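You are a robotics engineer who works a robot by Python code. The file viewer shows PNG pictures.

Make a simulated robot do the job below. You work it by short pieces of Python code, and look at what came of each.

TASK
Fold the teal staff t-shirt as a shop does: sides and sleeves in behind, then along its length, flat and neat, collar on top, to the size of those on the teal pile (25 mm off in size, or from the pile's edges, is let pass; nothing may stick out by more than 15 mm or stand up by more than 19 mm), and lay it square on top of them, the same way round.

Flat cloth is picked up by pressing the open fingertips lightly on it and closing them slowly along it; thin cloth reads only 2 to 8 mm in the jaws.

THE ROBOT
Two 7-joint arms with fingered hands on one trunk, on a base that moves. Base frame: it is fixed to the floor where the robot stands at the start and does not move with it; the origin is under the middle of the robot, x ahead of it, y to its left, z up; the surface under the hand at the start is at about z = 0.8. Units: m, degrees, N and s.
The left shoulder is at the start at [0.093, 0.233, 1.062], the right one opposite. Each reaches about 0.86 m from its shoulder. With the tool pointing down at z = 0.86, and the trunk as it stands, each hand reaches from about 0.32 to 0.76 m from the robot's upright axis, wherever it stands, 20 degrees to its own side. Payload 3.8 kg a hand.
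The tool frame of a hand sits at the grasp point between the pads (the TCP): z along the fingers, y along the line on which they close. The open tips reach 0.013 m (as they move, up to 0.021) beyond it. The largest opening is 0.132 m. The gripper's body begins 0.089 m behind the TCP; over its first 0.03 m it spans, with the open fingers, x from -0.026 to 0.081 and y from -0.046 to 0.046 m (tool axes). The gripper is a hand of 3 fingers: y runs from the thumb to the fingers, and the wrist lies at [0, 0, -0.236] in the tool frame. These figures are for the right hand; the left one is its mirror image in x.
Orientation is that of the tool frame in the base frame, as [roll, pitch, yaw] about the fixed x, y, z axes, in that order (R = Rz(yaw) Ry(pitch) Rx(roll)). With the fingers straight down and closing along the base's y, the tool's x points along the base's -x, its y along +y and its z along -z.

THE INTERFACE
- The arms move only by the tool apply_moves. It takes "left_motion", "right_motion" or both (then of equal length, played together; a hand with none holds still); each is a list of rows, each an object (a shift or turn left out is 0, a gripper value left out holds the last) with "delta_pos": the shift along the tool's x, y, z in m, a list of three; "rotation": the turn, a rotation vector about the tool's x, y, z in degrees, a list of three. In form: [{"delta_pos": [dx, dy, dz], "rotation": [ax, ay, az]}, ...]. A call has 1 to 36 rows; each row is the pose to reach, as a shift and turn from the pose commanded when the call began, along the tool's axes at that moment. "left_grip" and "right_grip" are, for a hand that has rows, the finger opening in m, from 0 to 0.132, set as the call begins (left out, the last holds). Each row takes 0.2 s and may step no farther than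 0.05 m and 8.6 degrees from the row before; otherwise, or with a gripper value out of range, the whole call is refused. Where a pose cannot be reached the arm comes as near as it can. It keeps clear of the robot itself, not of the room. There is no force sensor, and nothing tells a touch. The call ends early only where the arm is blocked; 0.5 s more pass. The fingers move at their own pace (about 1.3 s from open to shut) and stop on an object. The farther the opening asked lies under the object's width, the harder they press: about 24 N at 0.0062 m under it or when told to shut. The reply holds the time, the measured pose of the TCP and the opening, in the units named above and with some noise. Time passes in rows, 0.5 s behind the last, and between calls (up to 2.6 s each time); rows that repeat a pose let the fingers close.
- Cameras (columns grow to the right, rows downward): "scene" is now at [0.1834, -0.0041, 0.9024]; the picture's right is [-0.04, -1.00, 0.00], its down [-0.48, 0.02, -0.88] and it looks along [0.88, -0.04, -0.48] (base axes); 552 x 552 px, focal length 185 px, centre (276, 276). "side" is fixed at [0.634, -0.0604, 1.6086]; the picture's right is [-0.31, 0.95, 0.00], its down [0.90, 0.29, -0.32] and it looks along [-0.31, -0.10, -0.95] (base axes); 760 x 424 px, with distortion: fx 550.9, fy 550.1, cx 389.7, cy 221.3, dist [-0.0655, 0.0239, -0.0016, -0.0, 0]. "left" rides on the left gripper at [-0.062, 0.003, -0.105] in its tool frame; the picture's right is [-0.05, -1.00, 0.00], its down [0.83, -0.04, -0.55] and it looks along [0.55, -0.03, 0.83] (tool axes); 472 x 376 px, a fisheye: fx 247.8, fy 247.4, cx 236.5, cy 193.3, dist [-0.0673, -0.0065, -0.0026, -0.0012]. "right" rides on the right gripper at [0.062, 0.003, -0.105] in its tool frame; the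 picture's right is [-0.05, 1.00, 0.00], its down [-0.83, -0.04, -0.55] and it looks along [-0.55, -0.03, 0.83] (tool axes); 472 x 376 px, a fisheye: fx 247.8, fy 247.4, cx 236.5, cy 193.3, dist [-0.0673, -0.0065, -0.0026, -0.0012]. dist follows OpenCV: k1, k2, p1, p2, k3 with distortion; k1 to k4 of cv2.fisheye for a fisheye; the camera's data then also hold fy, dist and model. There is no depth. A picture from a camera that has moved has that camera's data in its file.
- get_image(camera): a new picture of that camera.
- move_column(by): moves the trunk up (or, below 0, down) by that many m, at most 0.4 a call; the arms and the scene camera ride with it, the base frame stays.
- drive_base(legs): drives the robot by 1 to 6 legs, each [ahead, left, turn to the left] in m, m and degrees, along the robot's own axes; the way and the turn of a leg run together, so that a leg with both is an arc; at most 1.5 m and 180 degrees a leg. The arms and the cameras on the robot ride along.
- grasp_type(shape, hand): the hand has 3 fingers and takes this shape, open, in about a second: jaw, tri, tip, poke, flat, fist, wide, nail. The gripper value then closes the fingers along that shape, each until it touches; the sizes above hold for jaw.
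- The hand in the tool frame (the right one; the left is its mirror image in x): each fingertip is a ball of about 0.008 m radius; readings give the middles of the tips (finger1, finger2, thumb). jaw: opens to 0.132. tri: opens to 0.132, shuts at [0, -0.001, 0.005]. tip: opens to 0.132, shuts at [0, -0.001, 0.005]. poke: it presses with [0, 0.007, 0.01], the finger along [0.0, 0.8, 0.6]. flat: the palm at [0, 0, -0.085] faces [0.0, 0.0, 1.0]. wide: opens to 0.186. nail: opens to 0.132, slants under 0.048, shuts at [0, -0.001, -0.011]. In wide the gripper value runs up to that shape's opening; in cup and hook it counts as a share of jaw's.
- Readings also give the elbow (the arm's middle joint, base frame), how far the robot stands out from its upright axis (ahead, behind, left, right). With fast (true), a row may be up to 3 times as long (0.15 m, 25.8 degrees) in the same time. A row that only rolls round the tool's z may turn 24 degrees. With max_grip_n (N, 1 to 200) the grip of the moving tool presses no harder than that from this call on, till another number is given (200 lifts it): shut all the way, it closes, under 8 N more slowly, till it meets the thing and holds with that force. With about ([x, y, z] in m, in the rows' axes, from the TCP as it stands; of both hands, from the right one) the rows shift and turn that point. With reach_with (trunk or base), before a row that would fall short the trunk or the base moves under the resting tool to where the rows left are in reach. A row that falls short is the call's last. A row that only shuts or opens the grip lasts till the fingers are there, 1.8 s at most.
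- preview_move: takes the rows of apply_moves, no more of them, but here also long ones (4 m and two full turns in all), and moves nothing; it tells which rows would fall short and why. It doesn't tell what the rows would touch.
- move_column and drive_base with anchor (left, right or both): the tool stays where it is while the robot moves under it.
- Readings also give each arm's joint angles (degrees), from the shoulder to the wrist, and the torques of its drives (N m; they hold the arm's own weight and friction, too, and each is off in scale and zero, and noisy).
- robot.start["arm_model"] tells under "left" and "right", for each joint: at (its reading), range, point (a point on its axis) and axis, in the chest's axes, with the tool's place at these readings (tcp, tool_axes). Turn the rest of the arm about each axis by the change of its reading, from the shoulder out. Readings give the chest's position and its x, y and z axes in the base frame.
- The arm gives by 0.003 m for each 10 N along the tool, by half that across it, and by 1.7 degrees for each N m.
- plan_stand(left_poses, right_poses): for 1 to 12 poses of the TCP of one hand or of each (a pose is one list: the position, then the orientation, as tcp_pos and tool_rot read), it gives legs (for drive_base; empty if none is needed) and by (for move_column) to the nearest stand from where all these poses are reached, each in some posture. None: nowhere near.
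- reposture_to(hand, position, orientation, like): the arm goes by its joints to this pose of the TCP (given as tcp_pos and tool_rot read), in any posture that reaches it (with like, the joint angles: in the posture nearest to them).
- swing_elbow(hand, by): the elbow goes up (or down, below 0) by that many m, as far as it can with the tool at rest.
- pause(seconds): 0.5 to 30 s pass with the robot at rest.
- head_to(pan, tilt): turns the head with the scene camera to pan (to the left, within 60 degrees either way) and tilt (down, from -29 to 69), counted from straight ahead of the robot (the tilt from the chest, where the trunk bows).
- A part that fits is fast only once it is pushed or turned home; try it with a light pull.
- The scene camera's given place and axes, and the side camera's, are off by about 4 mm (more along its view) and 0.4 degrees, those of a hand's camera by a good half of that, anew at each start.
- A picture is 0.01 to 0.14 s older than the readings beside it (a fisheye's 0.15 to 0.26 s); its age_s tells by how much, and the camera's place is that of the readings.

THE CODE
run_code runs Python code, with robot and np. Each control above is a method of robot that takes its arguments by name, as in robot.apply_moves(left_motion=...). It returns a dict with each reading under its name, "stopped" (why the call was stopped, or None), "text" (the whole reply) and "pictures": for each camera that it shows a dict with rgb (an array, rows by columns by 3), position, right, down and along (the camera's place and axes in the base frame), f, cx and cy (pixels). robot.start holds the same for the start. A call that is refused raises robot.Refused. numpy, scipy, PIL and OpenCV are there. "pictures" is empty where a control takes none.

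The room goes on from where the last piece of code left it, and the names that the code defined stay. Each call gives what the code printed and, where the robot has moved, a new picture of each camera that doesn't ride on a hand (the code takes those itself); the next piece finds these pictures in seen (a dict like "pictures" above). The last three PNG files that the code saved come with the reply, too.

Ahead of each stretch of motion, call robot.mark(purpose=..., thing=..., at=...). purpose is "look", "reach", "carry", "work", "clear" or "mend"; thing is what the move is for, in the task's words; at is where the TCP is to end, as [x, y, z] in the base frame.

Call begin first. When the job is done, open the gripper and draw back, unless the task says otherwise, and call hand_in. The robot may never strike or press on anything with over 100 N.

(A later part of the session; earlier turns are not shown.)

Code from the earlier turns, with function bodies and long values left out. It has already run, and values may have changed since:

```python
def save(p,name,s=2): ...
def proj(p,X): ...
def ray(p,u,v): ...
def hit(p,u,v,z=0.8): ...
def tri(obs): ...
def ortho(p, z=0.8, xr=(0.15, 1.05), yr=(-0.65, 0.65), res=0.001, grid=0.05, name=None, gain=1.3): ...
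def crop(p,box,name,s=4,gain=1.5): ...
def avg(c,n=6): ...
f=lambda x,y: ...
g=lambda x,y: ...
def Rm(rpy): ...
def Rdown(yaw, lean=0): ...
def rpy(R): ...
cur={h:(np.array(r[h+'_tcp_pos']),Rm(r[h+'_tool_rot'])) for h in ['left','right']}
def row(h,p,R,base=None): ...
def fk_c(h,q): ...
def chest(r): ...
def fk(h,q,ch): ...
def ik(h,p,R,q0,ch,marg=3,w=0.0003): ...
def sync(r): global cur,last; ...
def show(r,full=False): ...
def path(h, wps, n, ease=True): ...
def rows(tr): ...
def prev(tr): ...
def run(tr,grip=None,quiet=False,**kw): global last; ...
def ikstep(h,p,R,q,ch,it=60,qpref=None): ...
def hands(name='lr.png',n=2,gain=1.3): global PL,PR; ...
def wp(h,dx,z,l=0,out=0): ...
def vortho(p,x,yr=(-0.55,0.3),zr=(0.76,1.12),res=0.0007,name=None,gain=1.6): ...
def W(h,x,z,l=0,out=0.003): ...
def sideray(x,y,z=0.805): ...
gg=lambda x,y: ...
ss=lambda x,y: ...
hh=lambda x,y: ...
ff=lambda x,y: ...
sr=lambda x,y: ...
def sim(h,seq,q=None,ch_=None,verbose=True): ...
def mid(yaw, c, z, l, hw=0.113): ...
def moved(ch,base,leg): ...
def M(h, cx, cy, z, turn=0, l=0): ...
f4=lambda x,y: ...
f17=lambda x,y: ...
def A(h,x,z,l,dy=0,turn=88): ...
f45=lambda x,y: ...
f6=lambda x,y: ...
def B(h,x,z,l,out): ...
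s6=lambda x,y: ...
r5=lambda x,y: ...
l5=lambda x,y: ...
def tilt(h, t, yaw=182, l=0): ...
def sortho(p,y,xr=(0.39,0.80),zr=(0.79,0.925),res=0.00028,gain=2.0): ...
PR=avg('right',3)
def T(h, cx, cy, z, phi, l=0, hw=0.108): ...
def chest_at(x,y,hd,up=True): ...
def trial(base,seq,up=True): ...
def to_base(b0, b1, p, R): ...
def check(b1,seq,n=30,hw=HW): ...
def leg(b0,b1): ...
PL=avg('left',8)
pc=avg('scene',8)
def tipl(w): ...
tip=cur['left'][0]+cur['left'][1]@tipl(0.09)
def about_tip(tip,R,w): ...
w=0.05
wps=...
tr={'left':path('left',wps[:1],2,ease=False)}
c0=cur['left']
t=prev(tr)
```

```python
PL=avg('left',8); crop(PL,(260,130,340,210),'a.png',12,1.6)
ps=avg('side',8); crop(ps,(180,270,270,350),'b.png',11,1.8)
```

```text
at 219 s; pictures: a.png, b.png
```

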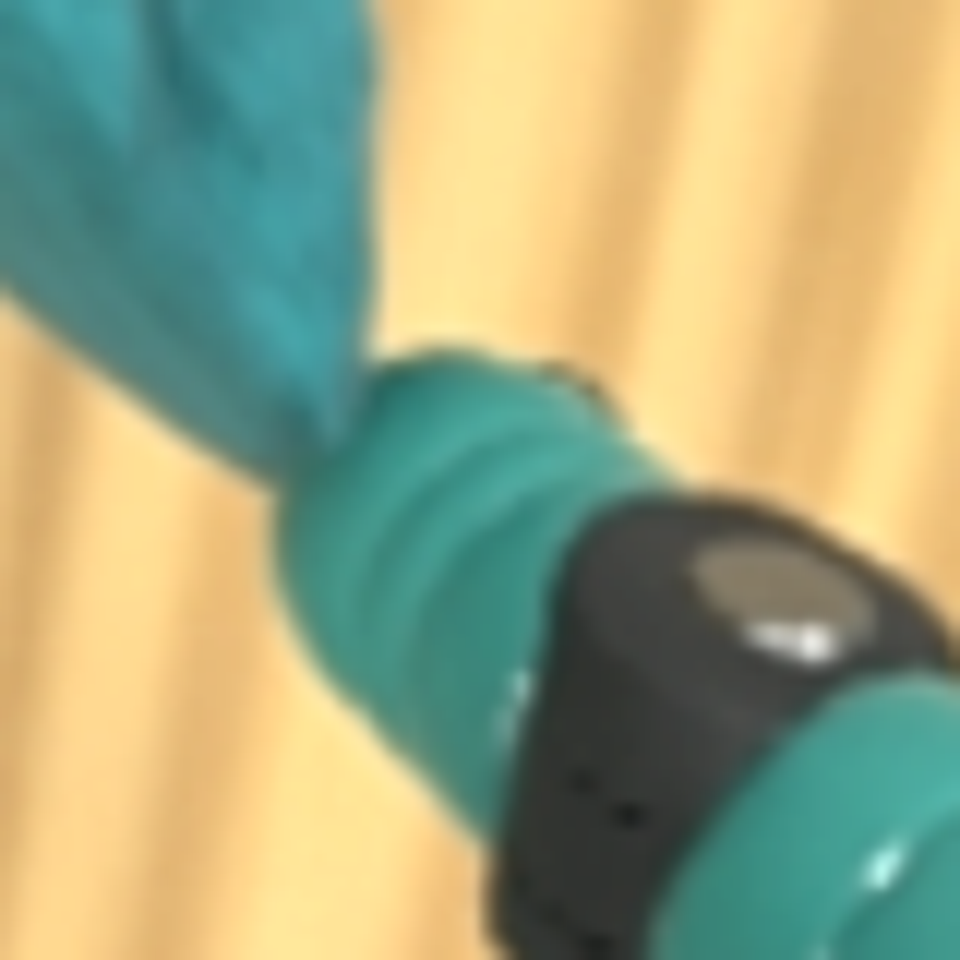

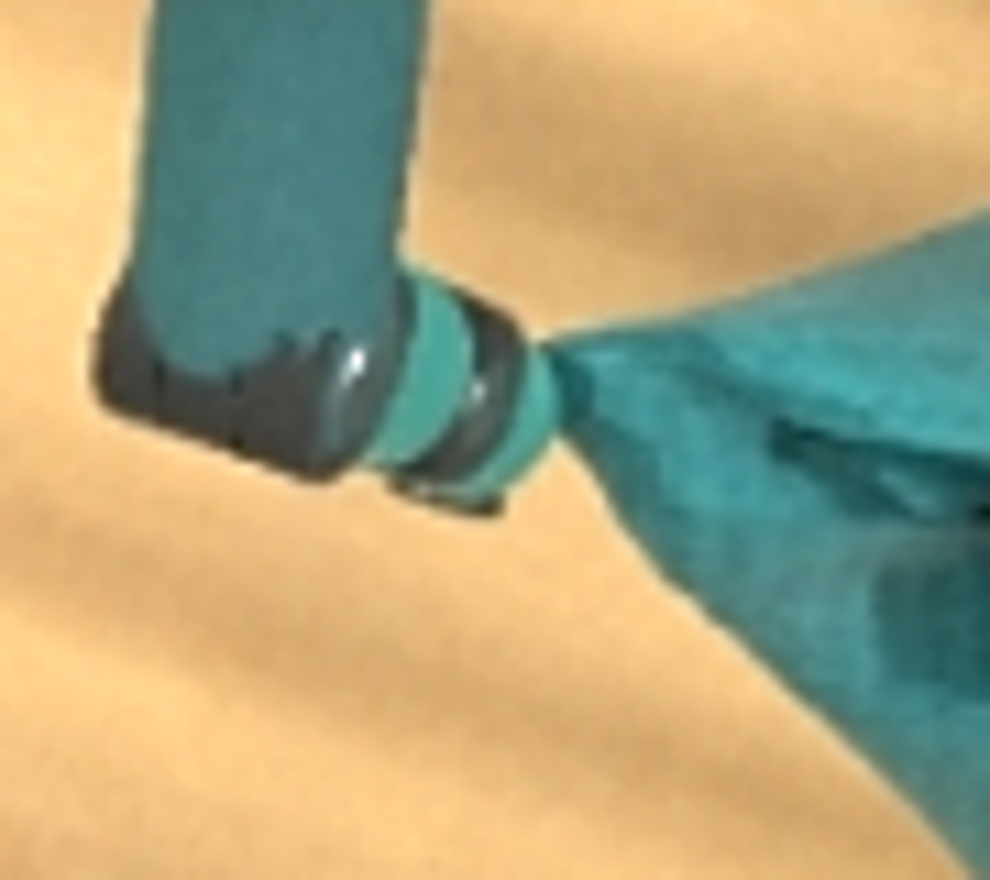

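```python
pin=np.array([0.463,-0.166,0.81])
def arc(rad,az,el): 
    a,e=np.radians([az,el]); return pin+rad*np.array([np.cos(a)*np.cos(e),np.sin(a)*np.cos(e),np.sin(e)])
w=0.09
rad=np.linalg.norm(tip-pin); print(rad)
wps=[about_tip(arc(rad-0.012,-25,50),Rdown(180,-19),w),about_tip(arc(rad-0.012,-10,42),Rdown(180,-18),w),about_tip(arc(rad-0.006,3,36),Rdown(180,-18),w)]
tr={'left':path('left',wps,10)}
c0=cur['left']; cur['left']=wps[-1]; tr['left']+=path('left',[about_tip(arc(rad+0.022,3,36),Rdown(180,-18),w)],6,ease=False); cur['left']=c0
tr['right']=path('right',[((0.445,-0.125,0.808),Rdown(-90))],16,ease=False)
t=prev(tr)
if 'every row' in t:
    r=run(tr,grip={'left':w})
    hands()
```

```text
0.2864673820112663
every row is in reach
t 225.0 stopped None base [0.0537, -0.0008, -11.9] chest [0.0348, 0.0013, 1.1834]
  left [0.6507, -0.1547, 0.974] [-163.4, -0.1, -90.4] w 0.0905 err [-8.9 -1.8 -4.4]
     q [108.5, 14.9, -99.0, 46.4, -79.0, 70.6, 64.6] tq [27.52, 15.1, 3.01, -8.32, -3.71, -1.74, -0.07] tips [[-0.0112, 0.0532, 0.005], [0.0114, 0.0531, 0.0058], [0.0001, -0.0505, 0.0044]]
  right [0.4538, -0.1245, 0.8198] [179.5, -1.6, 0.3] w 0.062 err [ 8.8  0.5 11.8]
     q [106.4, 29.2, -116.9, 96.0, -81.3, 47.6, -20.5] tq [3.43, -0.41, -1.31, 3.42, 2.18, 0.68, 0.29] tips [[0.0124, 0.0392, 0.0048], [-0.0129, 0.0387, 0.0045], [-0.0002, -0.0407, 0.0041]]
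at 225 s; pictures: scene, side, lr.png
```

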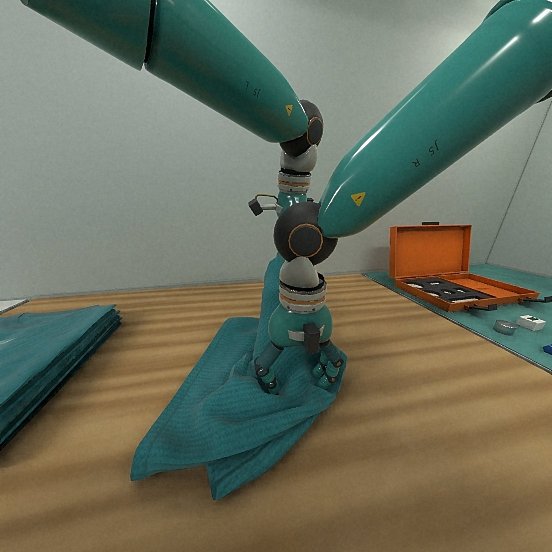

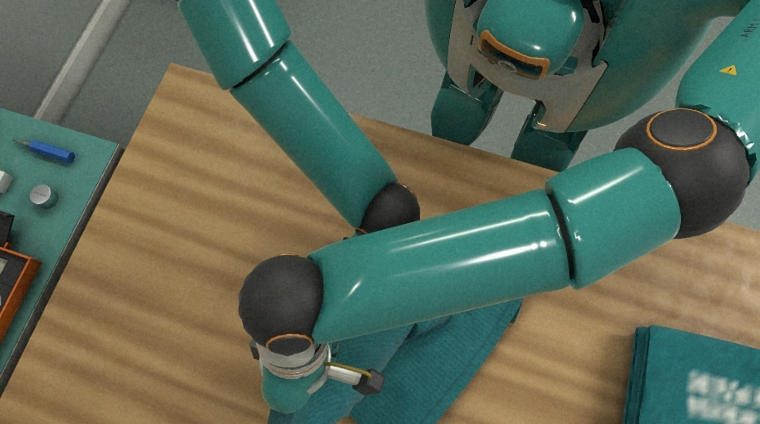

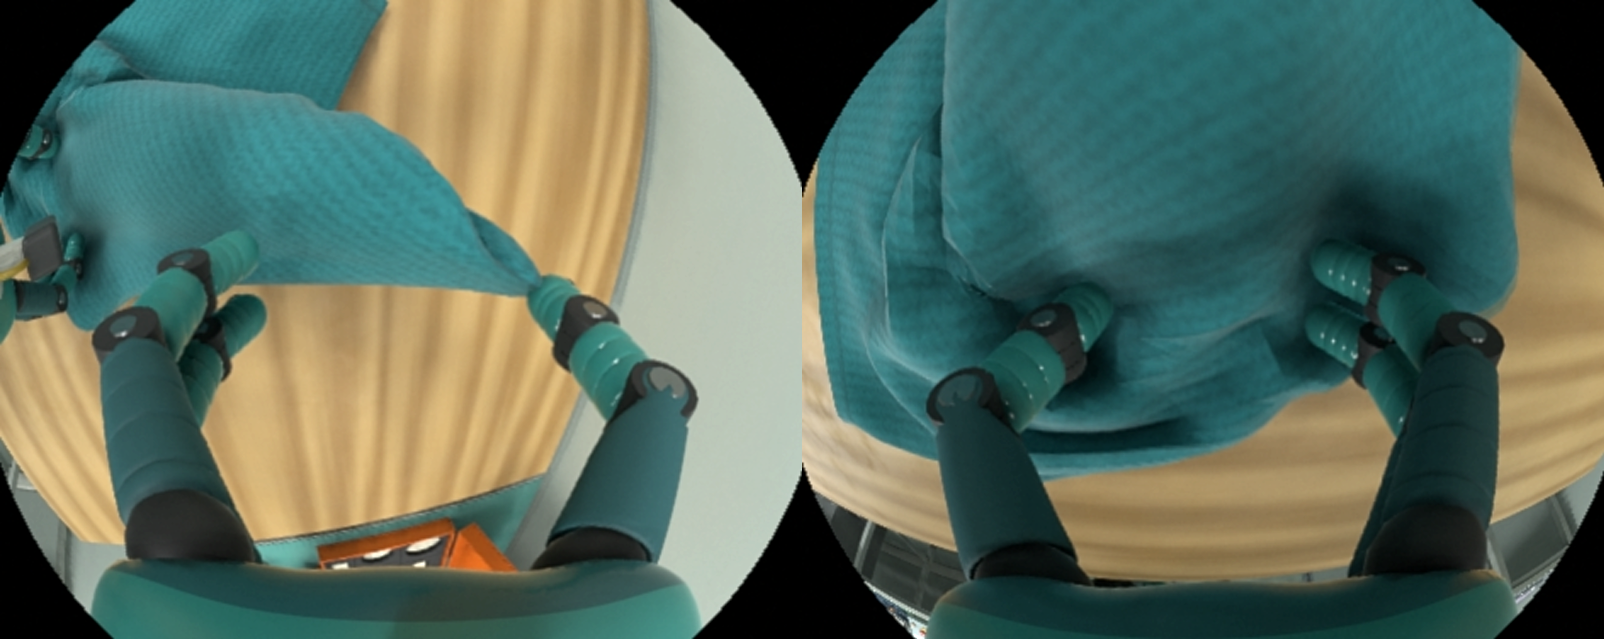

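```python
r=robot.grasp_type(shape='wide',hand='left'); last=r; show(r)
hands()
```

```text
t 226.8 stopped None base [0.0537, -0.0008, -11.9] chest [0.0352, 0.0014, 1.1834]
  left [0.6522, -0.1528, 0.9745] [-163.4, 0.0, -90.0] w 0.1502 err [-7.4  0.1 -3.9]
     q [108.5, 15.0, -99.0, 46.3, -79.0, 70.8, 64.8] tq [26.87, 12.72, 3.68, -7.56, -3.46, -2.37, -0.22] tips [[-0.0124, 0.1013, -0.0125], [0.012, 0.1005, -0.0119], [0.0006, -0.0788, -0.0015]]
  right [0.4546, -0.1245, 0.8184] [-179.3, -1.4, -0.6] w 0.0603 err [ 9.6  0.5 10.4]
     q [105.8, 29.9, -116.6, 95.8, -80.9, 47.0, -20.8] tq [4.41, -1.16, 0.03, 4.25, 1.63, 1.34, -0.57] tips [[0.0119, 0.0391, 0.0059], [-0.0129, 0.0387, 0.0045], [0.0002, -0.0381, 0.0037]]
at 227 s; pictures: scene, side, lr.png
```

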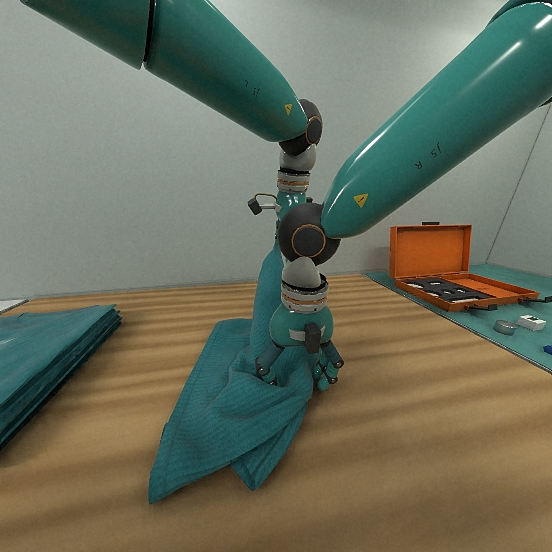

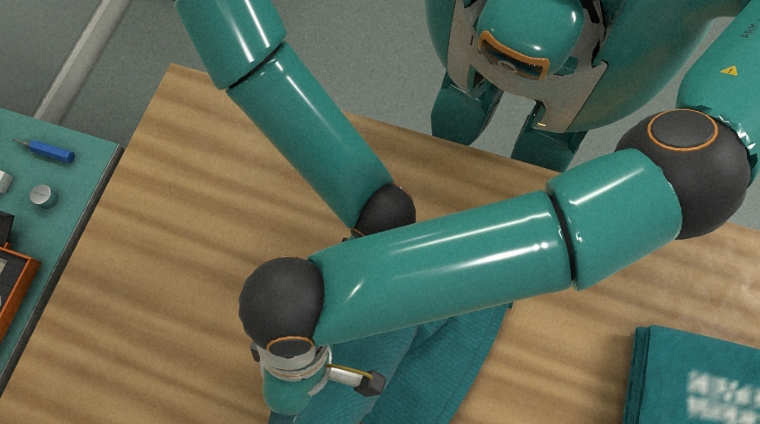

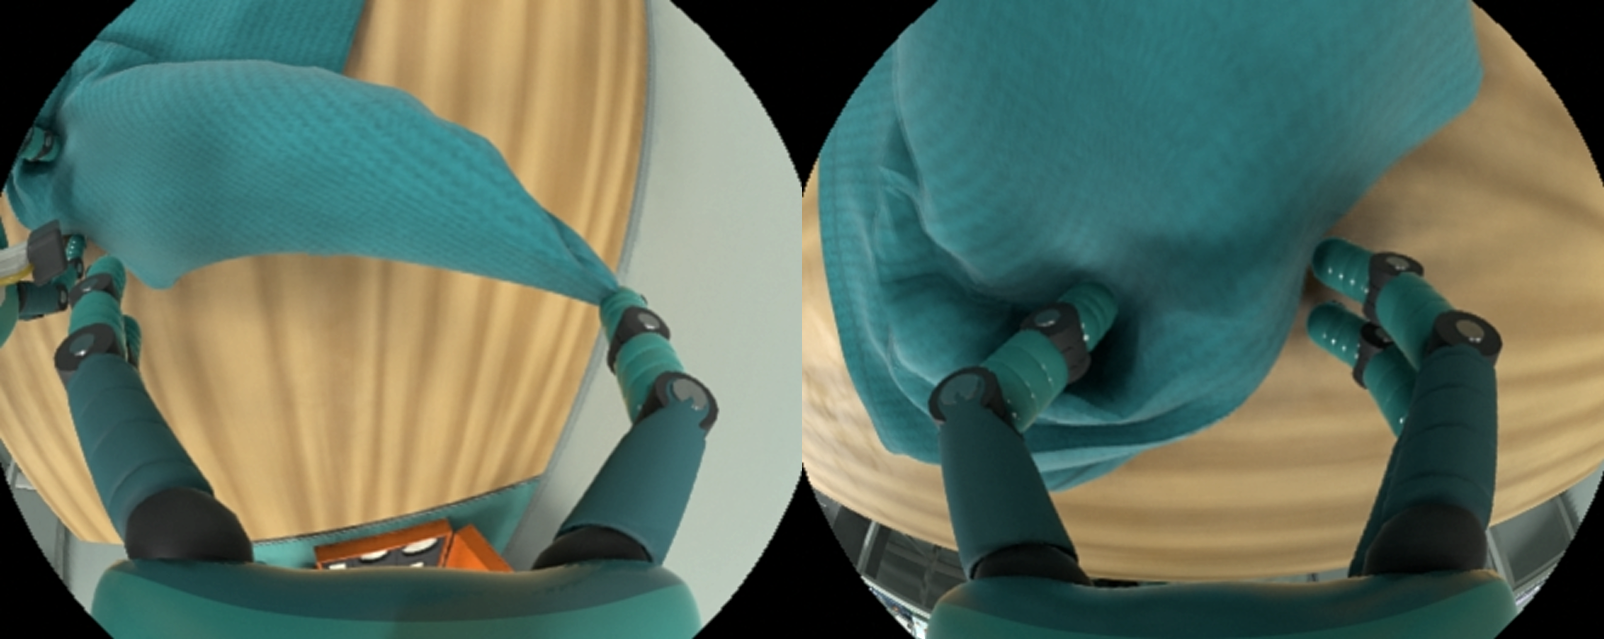

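```python
r=robot.grasp_type(shape='jaw',hand='left'); last=r
tr={'left':path('left',[((0.665,-0.12,0.94),Rdown(180,-14))],8),
    'right':[cur['right']]*2+path('right',[((0.449,-0.125,0.83),Rdown(-90)),((0.44,-0.11,0.89),Rdown(-90))],6)}
t=prev(tr)
if 'every row' in t:
    r=run(tr,grip={'left':0.03})
    hands()
    a=ortho(PR,0.815,(0.25,0.75),(-0.3,0.2),0.0007,name='o2.png')
```

```text
every row is in reach
t 231.5 stopped None base [0.0537, -0.0008, -11.9] chest [0.0353, 0.0012, 1.1836]
  left [0.6649, -0.1195, 0.9424] [-165.7, 0.1, -89.8] w 0.0289 err [-0.1  0.5  2.4]
     q [104.5, 18.2, -99.5, 47.4, -79.1, 69.0, 62.1] tq [18.73, 6.27, 2.97, -1.89, -0.18, 0.02, -0.08] tips [[-0.012, 0.0218, 0.0055], [0.0122, 0.0214, 0.005], [-0.0005, -0.0235, 0.004]]
  right [0.4402, -0.1098, 0.892] [180.0, -0.2, 0.2] w 0.0615 err [0.2 0.2 2. ]
     q [113.6, 33.2, -112.5, 101.6, -73.9, 53.1, -21.5] tq [12.64, 4.92, 6.58, -1.72, 0.08, 0.16, -0.06] tips [[0.0125, 0.0392, 0.0049], [-0.0129, 0.0387, 0.0045], [0.0003, -0.0404, 0.0042]]
at 231 s; pictures: scene, side, lr.png, o2.png
```

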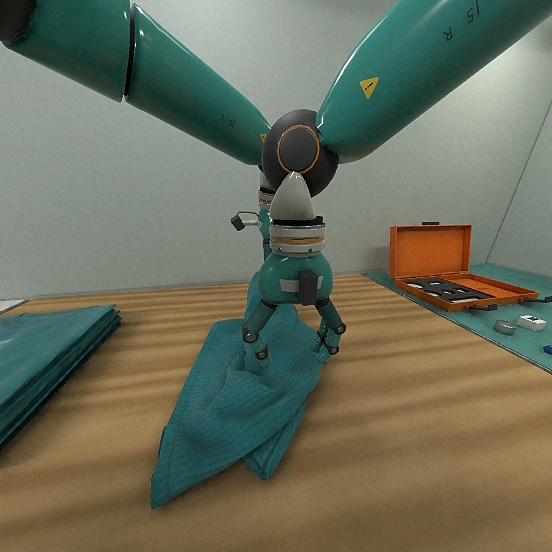

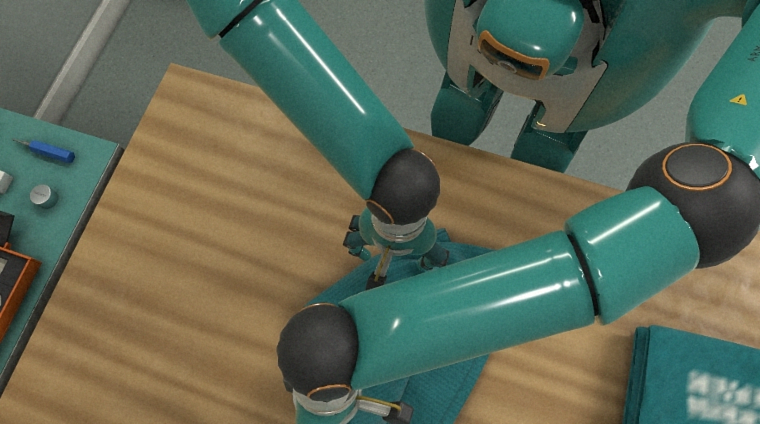

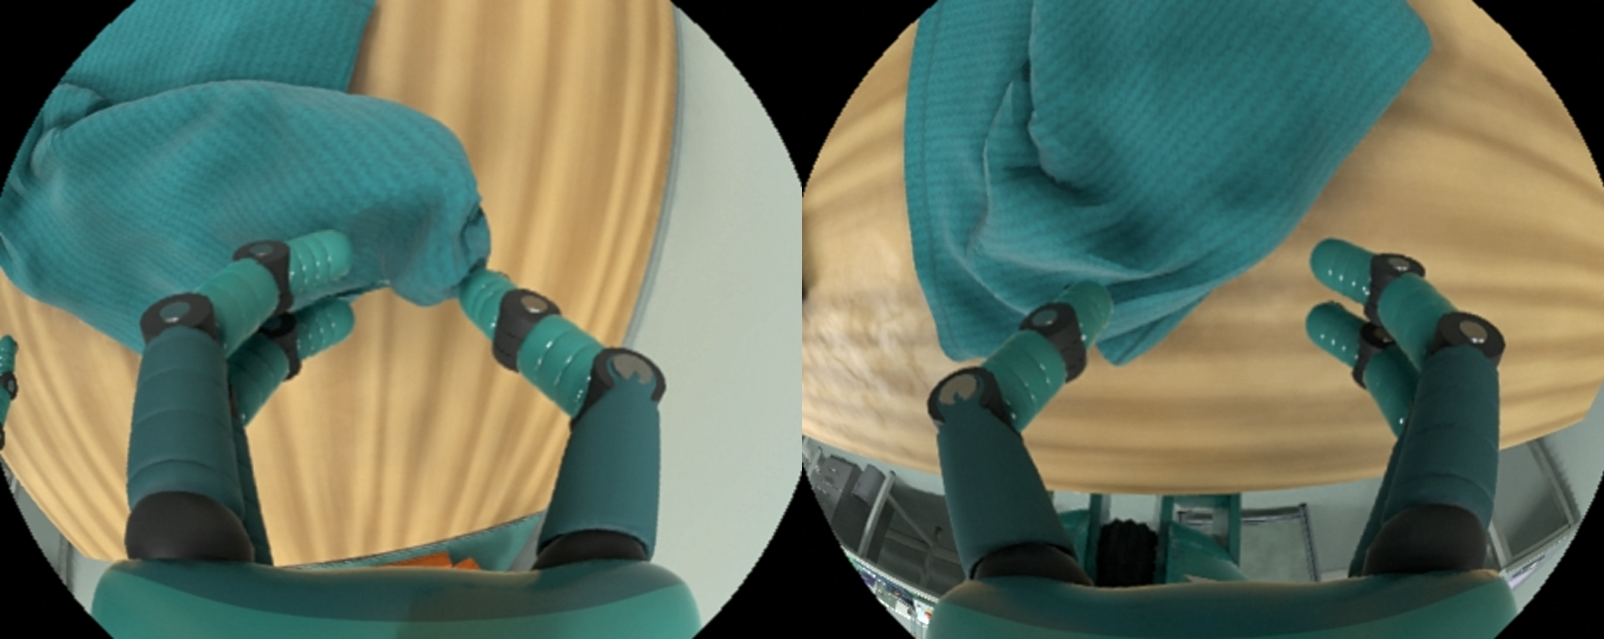

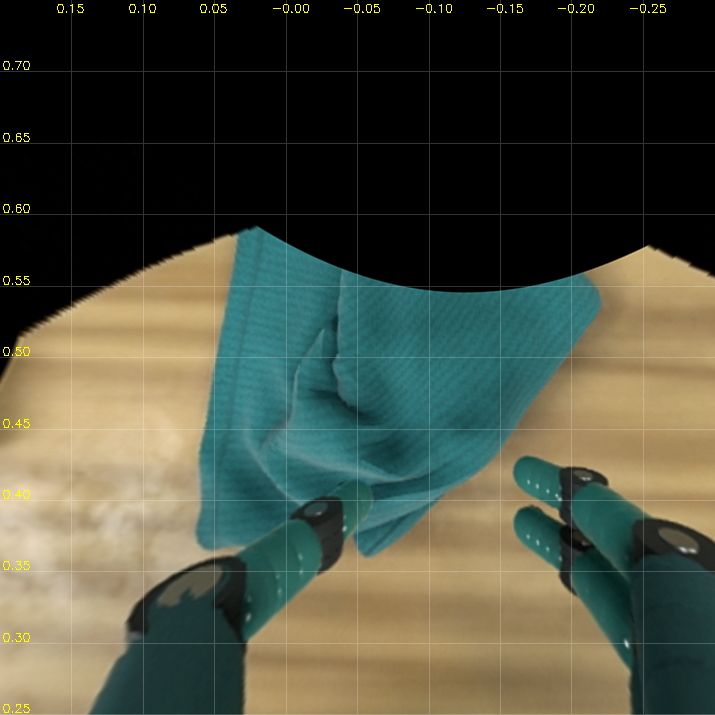

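```python
robot.mark(purpose='mend',thing='teal staff t-shirt (grip it to pull it off the left thumb)',at=[0.455,-0.075,0.82])
tr={'right':path('right',[((0.453,-0.078,0.865),Rdown(-90)),((0.455,-0.075,0.8195),Rdown(-90))],7)}
t=prev(tr)
if 'every row' in t:
    r=run(tr,grip=0.085)
    r=run({'right':[cur['right']]*14},grip=0,max_grip_n=7.5)
    hands()
```

```text
every row is in reach
t 233.4 stopped None base [0.0537, -0.0008, -11.9] chest [0.0349, 0.0013, 1.1837]
  left [0.6646, -0.1197, 0.9418] [-165.7, 0.1, -89.8] w 0.0314 err [-0.4  0.3  1.8]
     q [104.4, 18.1, -99.5, 47.2, -79.1, 69.0, 62.0] tq [18.29, 6.38, 2.97, -2.01, -0.16, 0.05, -0.1] tips [[-0.0122, 0.0234, 0.0049], [0.0119, 0.0228, 0.0052], [0.0, -0.0244, 0.0045]]
  right [0.4553, -0.0747, 0.8218] [179.9, -0.1, 0.1] w 0.0845 err [0.3 0.3 2.3]
     q [106.1, 22.5, -113.7, 90.2, -77.2, 50.7, -20.5] tq [12.75, 5.12, 5.23, -0.95, -0.02, 0.0, -0.05] tips [[0.0114, 0.0508, 0.0056], [-0.0122, 0.0511, 0.0049], [0.0007, -0.0504, 0.0042]]
t 236.7 stopped None base [0.0537, -0.0008, -11.9] chest [0.0351, 0.0011, 1.1836]
  left [0.6645, -0.1199, 0.9415] [-165.7, 0.1, -89.8] w 0.0314 err [-0.5  0.1  1.5]
     q [104.4, 18.1, -99.5, 47.3, -79.1, 69.0, 62.1] tq [18.85, 6.92, 3.02, -1.96, -0.17, 0.01, -0.09] tips [[-0.0122, 0.0234, 0.0049], [0.0119, 0.0228, 0.0052], [0.0, -0.0244, 0.0045]]
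  right [0.4557, -0.0754, 0.8219] [179.8, -0.2, 0.1] w 0.0475 err [ 0.7 -0.4  2.4]
     q [106.2, 22.5, -113.7, 90.3, -77.3, 50.7, -20.4] tq [12.51, 4.52, 6.04, -0.88, 0.18, -0.29, -0.03] tips [[0.0126, 0.0191, 0.0054], [-0.0123, 0.0169, 0.0059], [-0.0003, -0.0503, 0.0039]]
at 237 s; pictures: scene, side, lr.png
```

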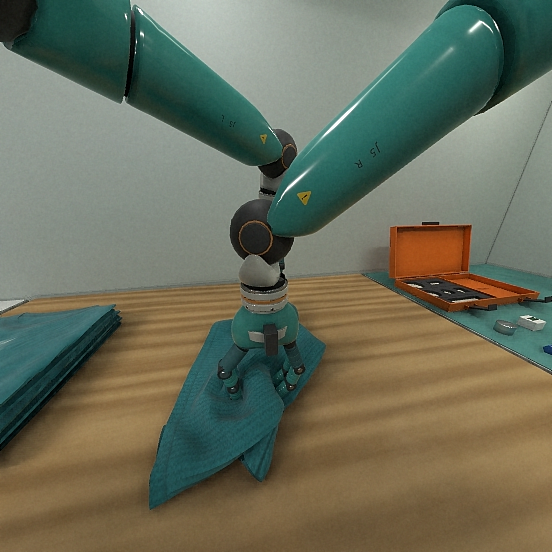

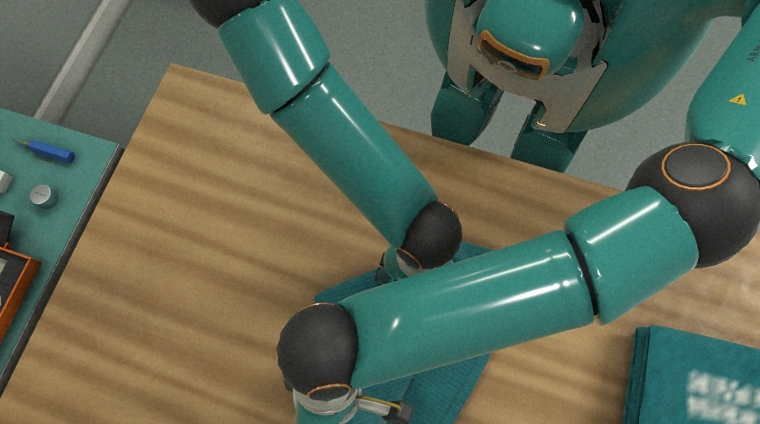

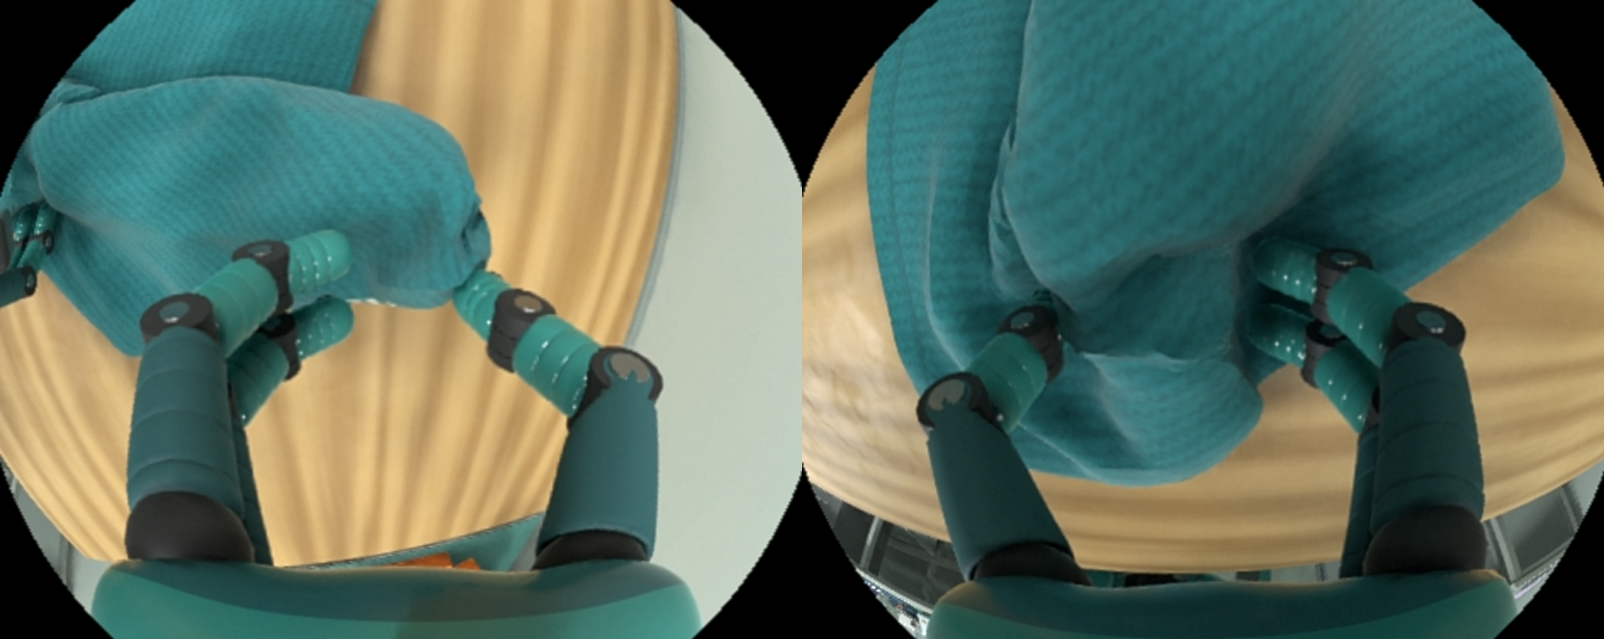

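```python
p,R=cur['right']
r=run({'right':[(p+[0,0.003,0.003],R)]*5},grip=0,max_grip_n=14)
p,R=cur['right']
r=run({'right':path('right',[(p+[0,0,0.012],R)],4)},grip=0,max_grip_n=200)
hands()
```

```text
t 240.4 stopped None base [0.0537, -0.0008, -11.9] chest [0.0356, 0.0009, 1.1834]
  left [0.6647, -0.1197, 0.9417] [-165.7, 0.1, -89.8] w 0.0314 err [-0.3  0.3  1.7]
     q [104.7, 18.3, -99.5, 47.7, -79.2, 69.0, 62.3] tq [18.34, 6.24, 3.27, -1.77, -0.21, -0.01, -0.03] tips [[-0.0122, 0.0234, 0.0049], [0.0119, 0.0228, 0.0052], [0.0, -0.0244, 0.0045]]
  right [0.4556, -0.0722, 0.8243] [-180.0, -0.1, 0.1] w 0.0197 err [ 0.6 -0.2  1.8]
     q [107.4, 22.2, -114.4, 90.4, -76.1, 49.9, -20.4] tq [12.62, 4.56, 5.83, -1.08, 0.1, 0.11, -0.08] tips [[0.0122, -0.002, 0.0049], [-0.0109, -0.0054, 0.0036], [-0.0005, -0.038, 0.0045]]
t 241.7 stopped None base [0.0537, -0.0008, -11.9] chest [0.0358, 0.0009, 1.1833]
  left [0.6647, -0.1198, 0.9417] [-165.7, 0.1, -89.8] w 0.0314 err [-0.3  0.2  1.7]
     q [104.7, 18.3, -99.5, 47.8, -79.2, 69.0, 62.3] tq [18.54, 6.98, 3.13, -1.7, -0.17, 0.03, -0.06] tips [[-0.0122, 0.0234, 0.0049], [0.0119, 0.0228, 0.0052], [0.0, -0.0244, 0.0045]]
  right [0.455, -0.0723, 0.8359] [179.9, -0.1, 0.1] w 0.0179 err [ 0.  -0.3  1.4]
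     q [108.5, 23.0, -113.7, 91.4, -75.4, 50.8, -20.5] tq [13.77, 5.56, 6.8, -1.25, 0.11, 0.18, -0.04] tips [[0.0126, -0.0029, 0.0041], [-0.0109, -0.0054, 0.0036], [-0.0004, -0.0337, 0.0036]]
at 242 s; pictures: scene, side, lr.png
```

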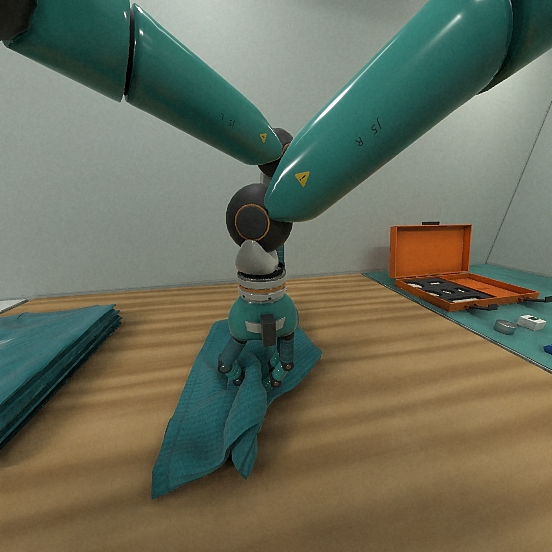

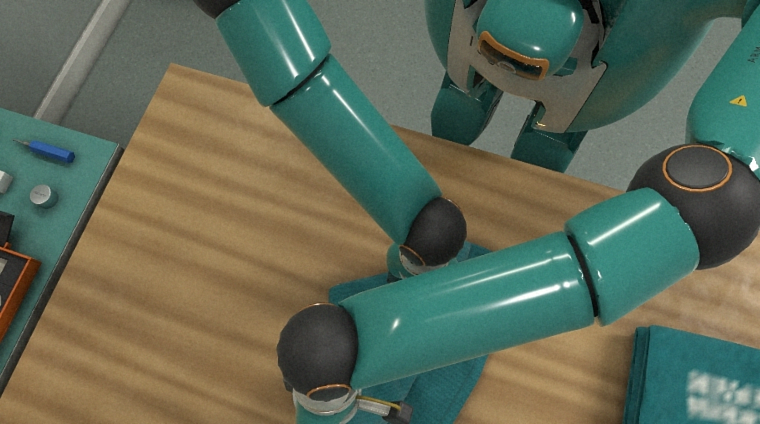

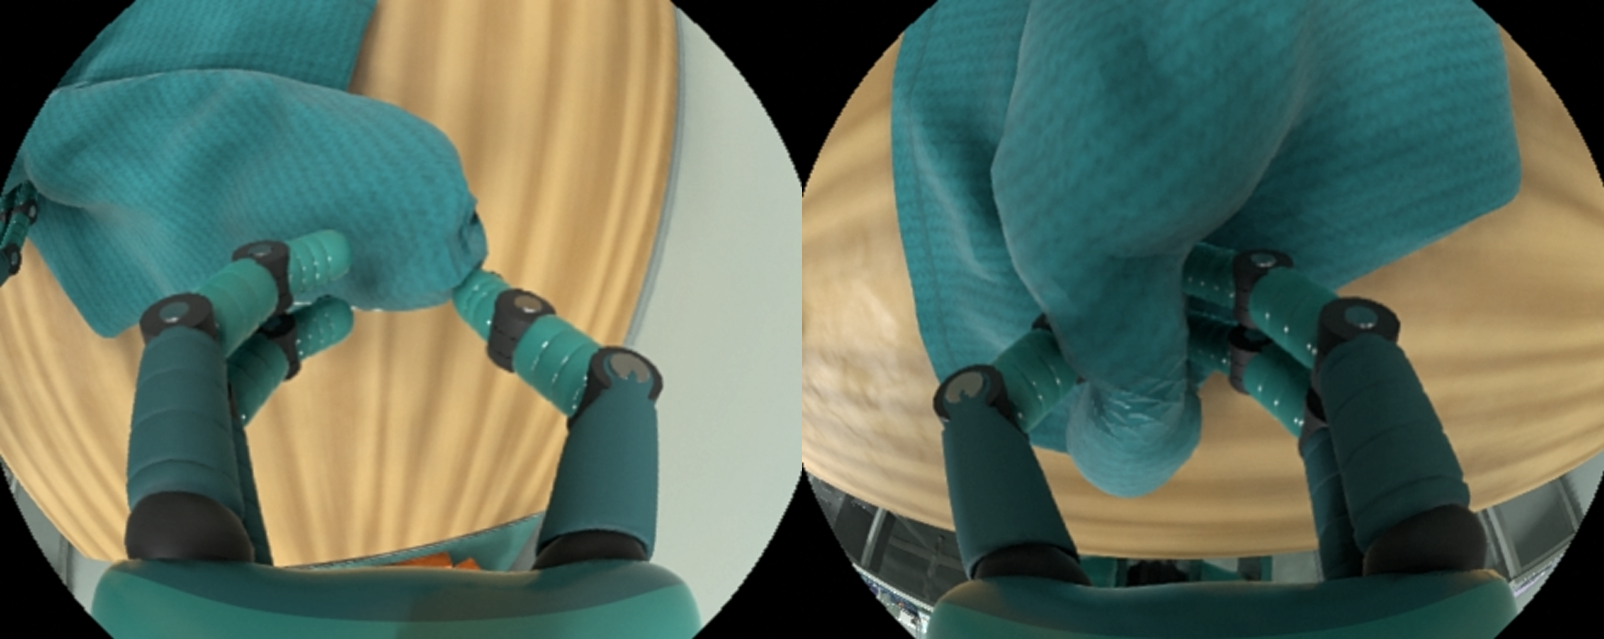

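```python
w=0.03
def pair(s,rad):
    az=-16+106*s; yawR=-90-80*s
    pr=np.array([0.455,-0.072,0.836])*(1-s)+np.array([0.45,-0.20,0.836])*s; RR=Rdown(yawR)
    pin=pr+RR@[0,-0.018,0.004]
    a,e=np.radians([az,25]); tp=pin+rad*np.array([np.cos(a)*np.cos(e),np.sin(a)*np.cos(e),np.sin(e)])
    return about_tip(tp,Rdown(180+90*s,-14+39*s),w),(pr,RR)
S=[pair(s,0.265-0.02*s) for s in (0.25,0.5,0.75,1)]
tr={'left':path('left',[a for a,b in S],18),'right':path('right',[b for a,b in S],18)}
t=prev(tr)
if 'every row' in t:
    r=run(tr)
    hands()
```

```text
every row is in reach
t 245.7 stopped None base [0.0537, -0.0008, -11.9] chest [0.0366, 0.0009, 1.1827]
  left [0.4658, 0.0055, 0.9513] [154.7, 0.1, 0.4] w 0.0314 err [-1.9  0.4  2. ]
     q [105.0, 66.8, -104.0, 120.4, -78.7, 39.4, 169.7] tq [12.58, 3.82, 4.64, 0.21, 0.2, -0.33, -0.08] tips [[-0.0122, 0.0234, 0.0049], [0.0119, 0.0228, 0.0052], [0.0, -0.0244, 0.0045]]
  right [0.4502, -0.2006, 0.8378] [-179.9, 0.2, -80.0] w 0.0176 err [ 0.2 -0.6  1.8]
     q [112.9, 37.8, -127.3, 100.6, -71.7, 40.7, 47.1] tq [13.3, 4.69, 4.58, -1.59, 0.18, 0.36, 0.21] tips [[0.0114, -0.0049, 0.003], [-0.0109, -0.0054, 0.0036], [-0.0004, -0.0337, 0.0036]]
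at 246 s; pictures: scene, side, lr.png
```

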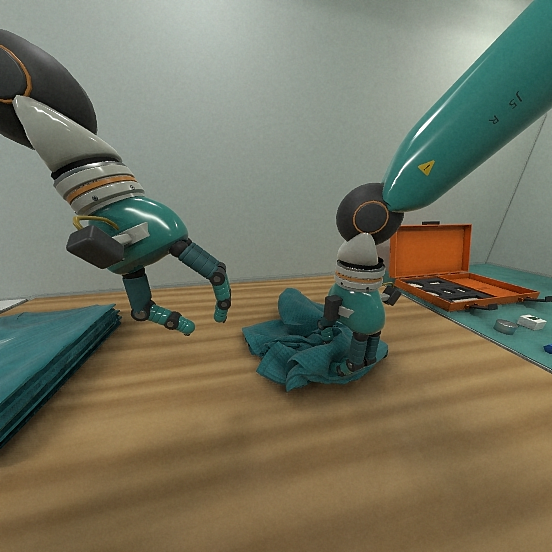

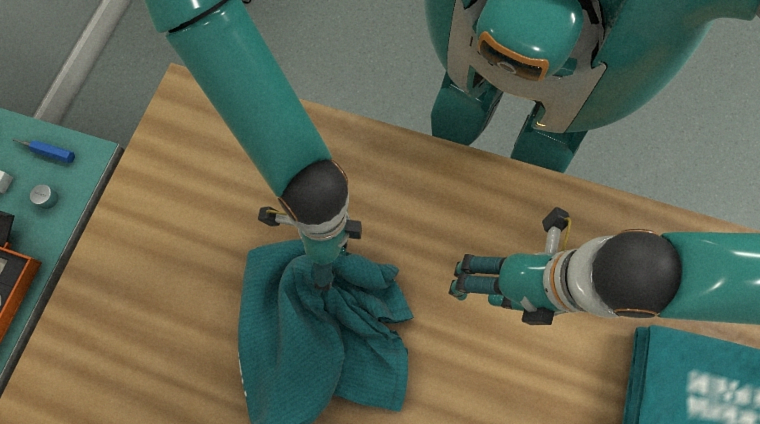

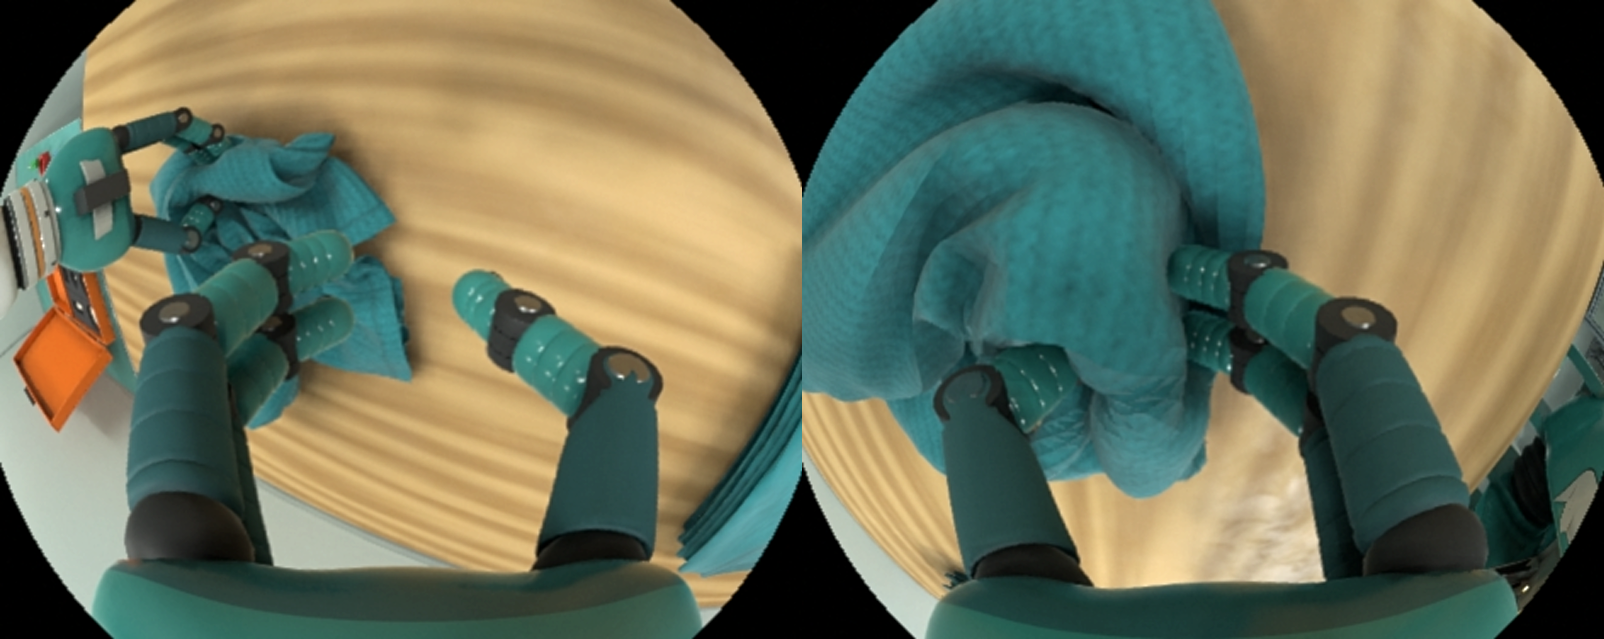

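```python
robot.mark(purpose='mend',thing='teal staff t-shirt (untwist it)',at=[0.41,-0.03,0.845])
tr={'left':path('left',[((0.55,0.03,1.0),Rdown(215,8)),((0.61,0.02,1.02),Rdown(150,0)),((0.61,-0.02,1.02),Rdown(90,0))],30),
    'right':[cur['right']]*4+path('right',[((0.448,-0.19,0.845),Rdown(-140)),((0.435,-0.12,0.85),Rdown(-100)),((0.405,-0.02,0.842),Rdown(-80))],26)}
t=prev(tr)
if 'every row' in t:
    r=run(tr,grip={'left':0.055})
    hands()
    a=ortho(PL,0.815,(0.25,0.75),(-0.35,0.2),0.0007,name='o2.png')
```

```text
every row is in reach
t 252.1 stopped None base [0.0537, -0.0008, -11.9] chest [0.0354, 0.0011, 1.1837]
  left [0.6093, -0.0188, 1.0219] [-179.9, -0.1, 179.9] w 0.0548 err [-0.7  1.2  1.9]
     q [103.2, 40.1, -84.0, 69.3, -76.0, 87.2, -28.5] tq [17.29, 5.47, 4.75, -0.73, 0.01, 0.12, -0.07] tips [[-0.0122, 0.0354, 0.0049], [0.0118, 0.035, 0.0047], [0.0006, -0.0368, 0.0038]]
  right [0.4055, -0.0202, 0.8431] [179.9, -0.2, 9.8] w 0.0172 err [ 0.5 -0.2  1.1]
     q [111.7, 17.6, -111.7, 97.8, -78.5, 50.3, -17.0] tq [12.91, 5.33, 7.29, -0.66, 0.07, 0.0, -0.14] tips [[0.0123, -0.0038, 0.0034], [-0.0124, -0.0055, 0.0025], [0.0003, -0.0327, 0.003]]
at 252 s; pictures: scene, side, lr.png, o2.png
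```

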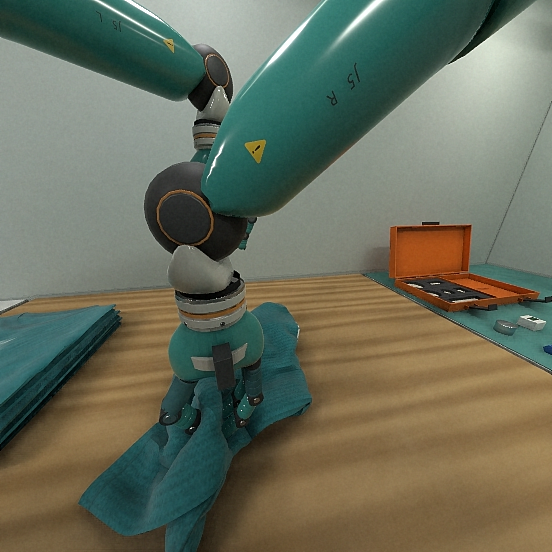

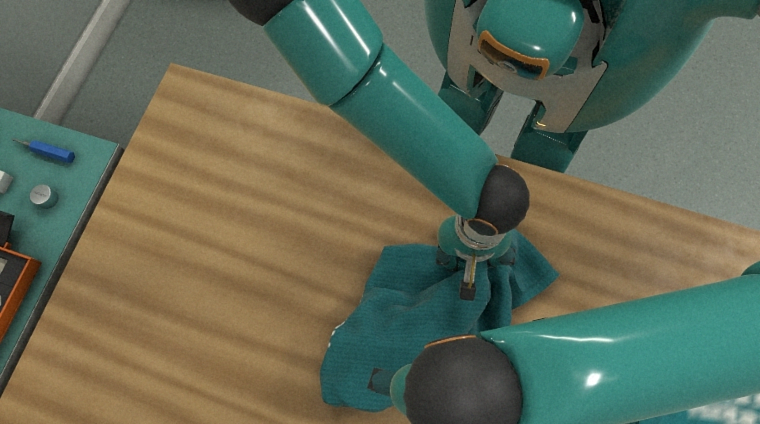

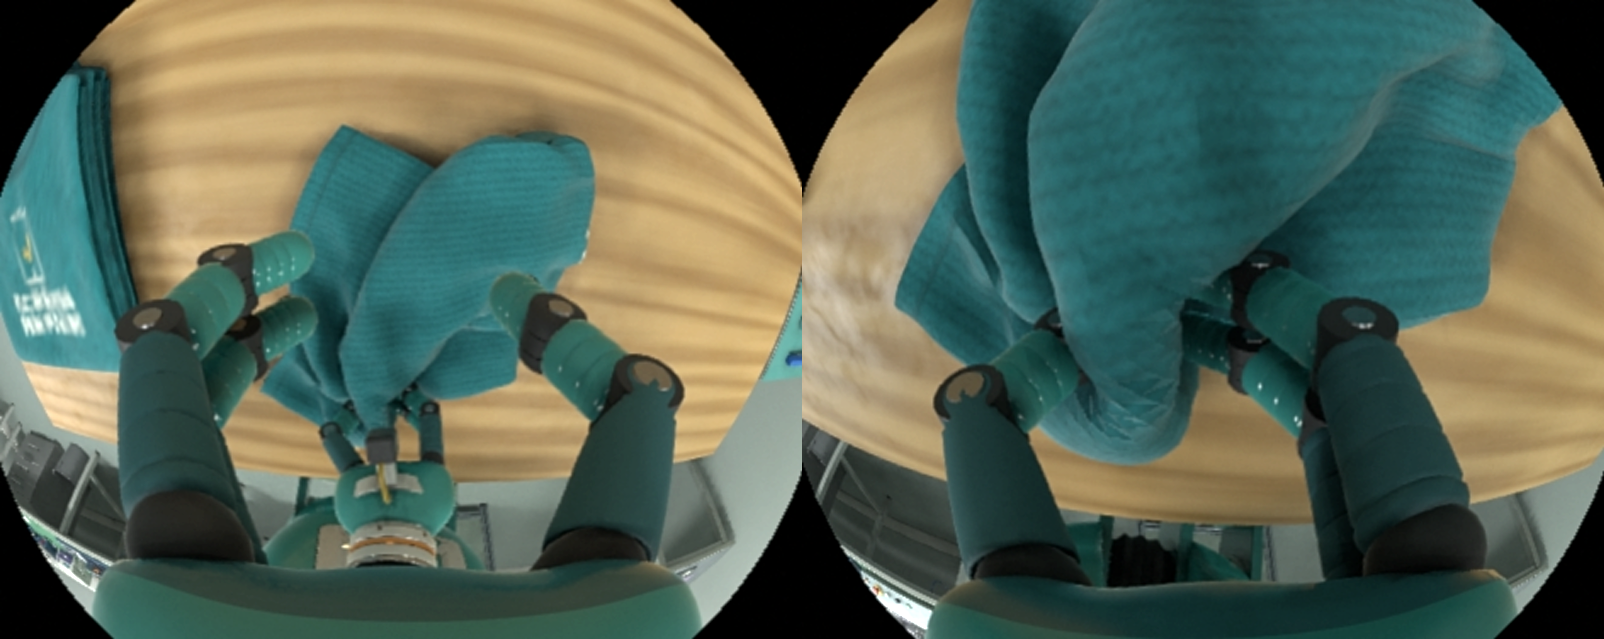

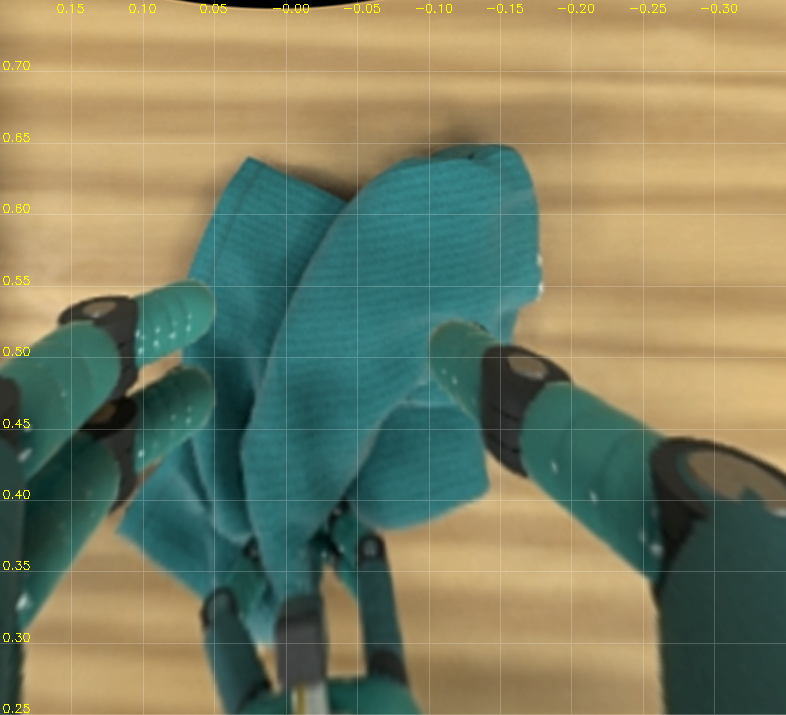

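```python
robot.mark(purpose='mend',thing='teal staff t-shirt (let go of the heap)',at=[0.40,-0.005,0.93])
p,R=cur['right']
tr={'right':[(p+[0,0.005,-0.006],R)]*4}
c0=cur['right']; cur['right']=tr['right'][-1]; tr['right']+=path('right',[((0.402,-0.012,0.925),R)],6); cur['right']=c0
r=run(tr,grip=0.10)
hands()
```

```text
t 254.5 stopped None base [0.0537, -0.0008, -11.9] chest [0.0361, 0.0008, 1.1832]
  left [0.6092, -0.0189, 1.0216] [-179.9, -0.1, -180.0] w 0.0548 err [-0.8  1.1  1.6]
     q [104.3, 40.3, -85.6, 69.5, -74.7, 86.3, -28.5] tq [17.71, 5.64, 4.93, -0.71, -0.03, 0.11, -0.03] tips [[-0.0122, 0.0354, 0.0049], [0.0118, 0.035, 0.0047], [0.0006, -0.0368, 0.0038]]
  right [0.4019, -0.0121, 0.9264] [180.0, -0.2, 10.0] w 0.0997 err [-0.1 -0.1  1.4]
     q [119.5, 22.9, -105.3, 101.7, -70.5, 56.6, -19.5] tq [12.14, 5.87, 6.65, -1.77, 0.05, 0.22, -0.06] tips [[0.0117, 0.0579, 0.0046], [-0.0116, 0.0576, 0.0047], [0.0001, -0.0594, 0.0038]]
at 255 s; pictures: scene, side, lr.png
```

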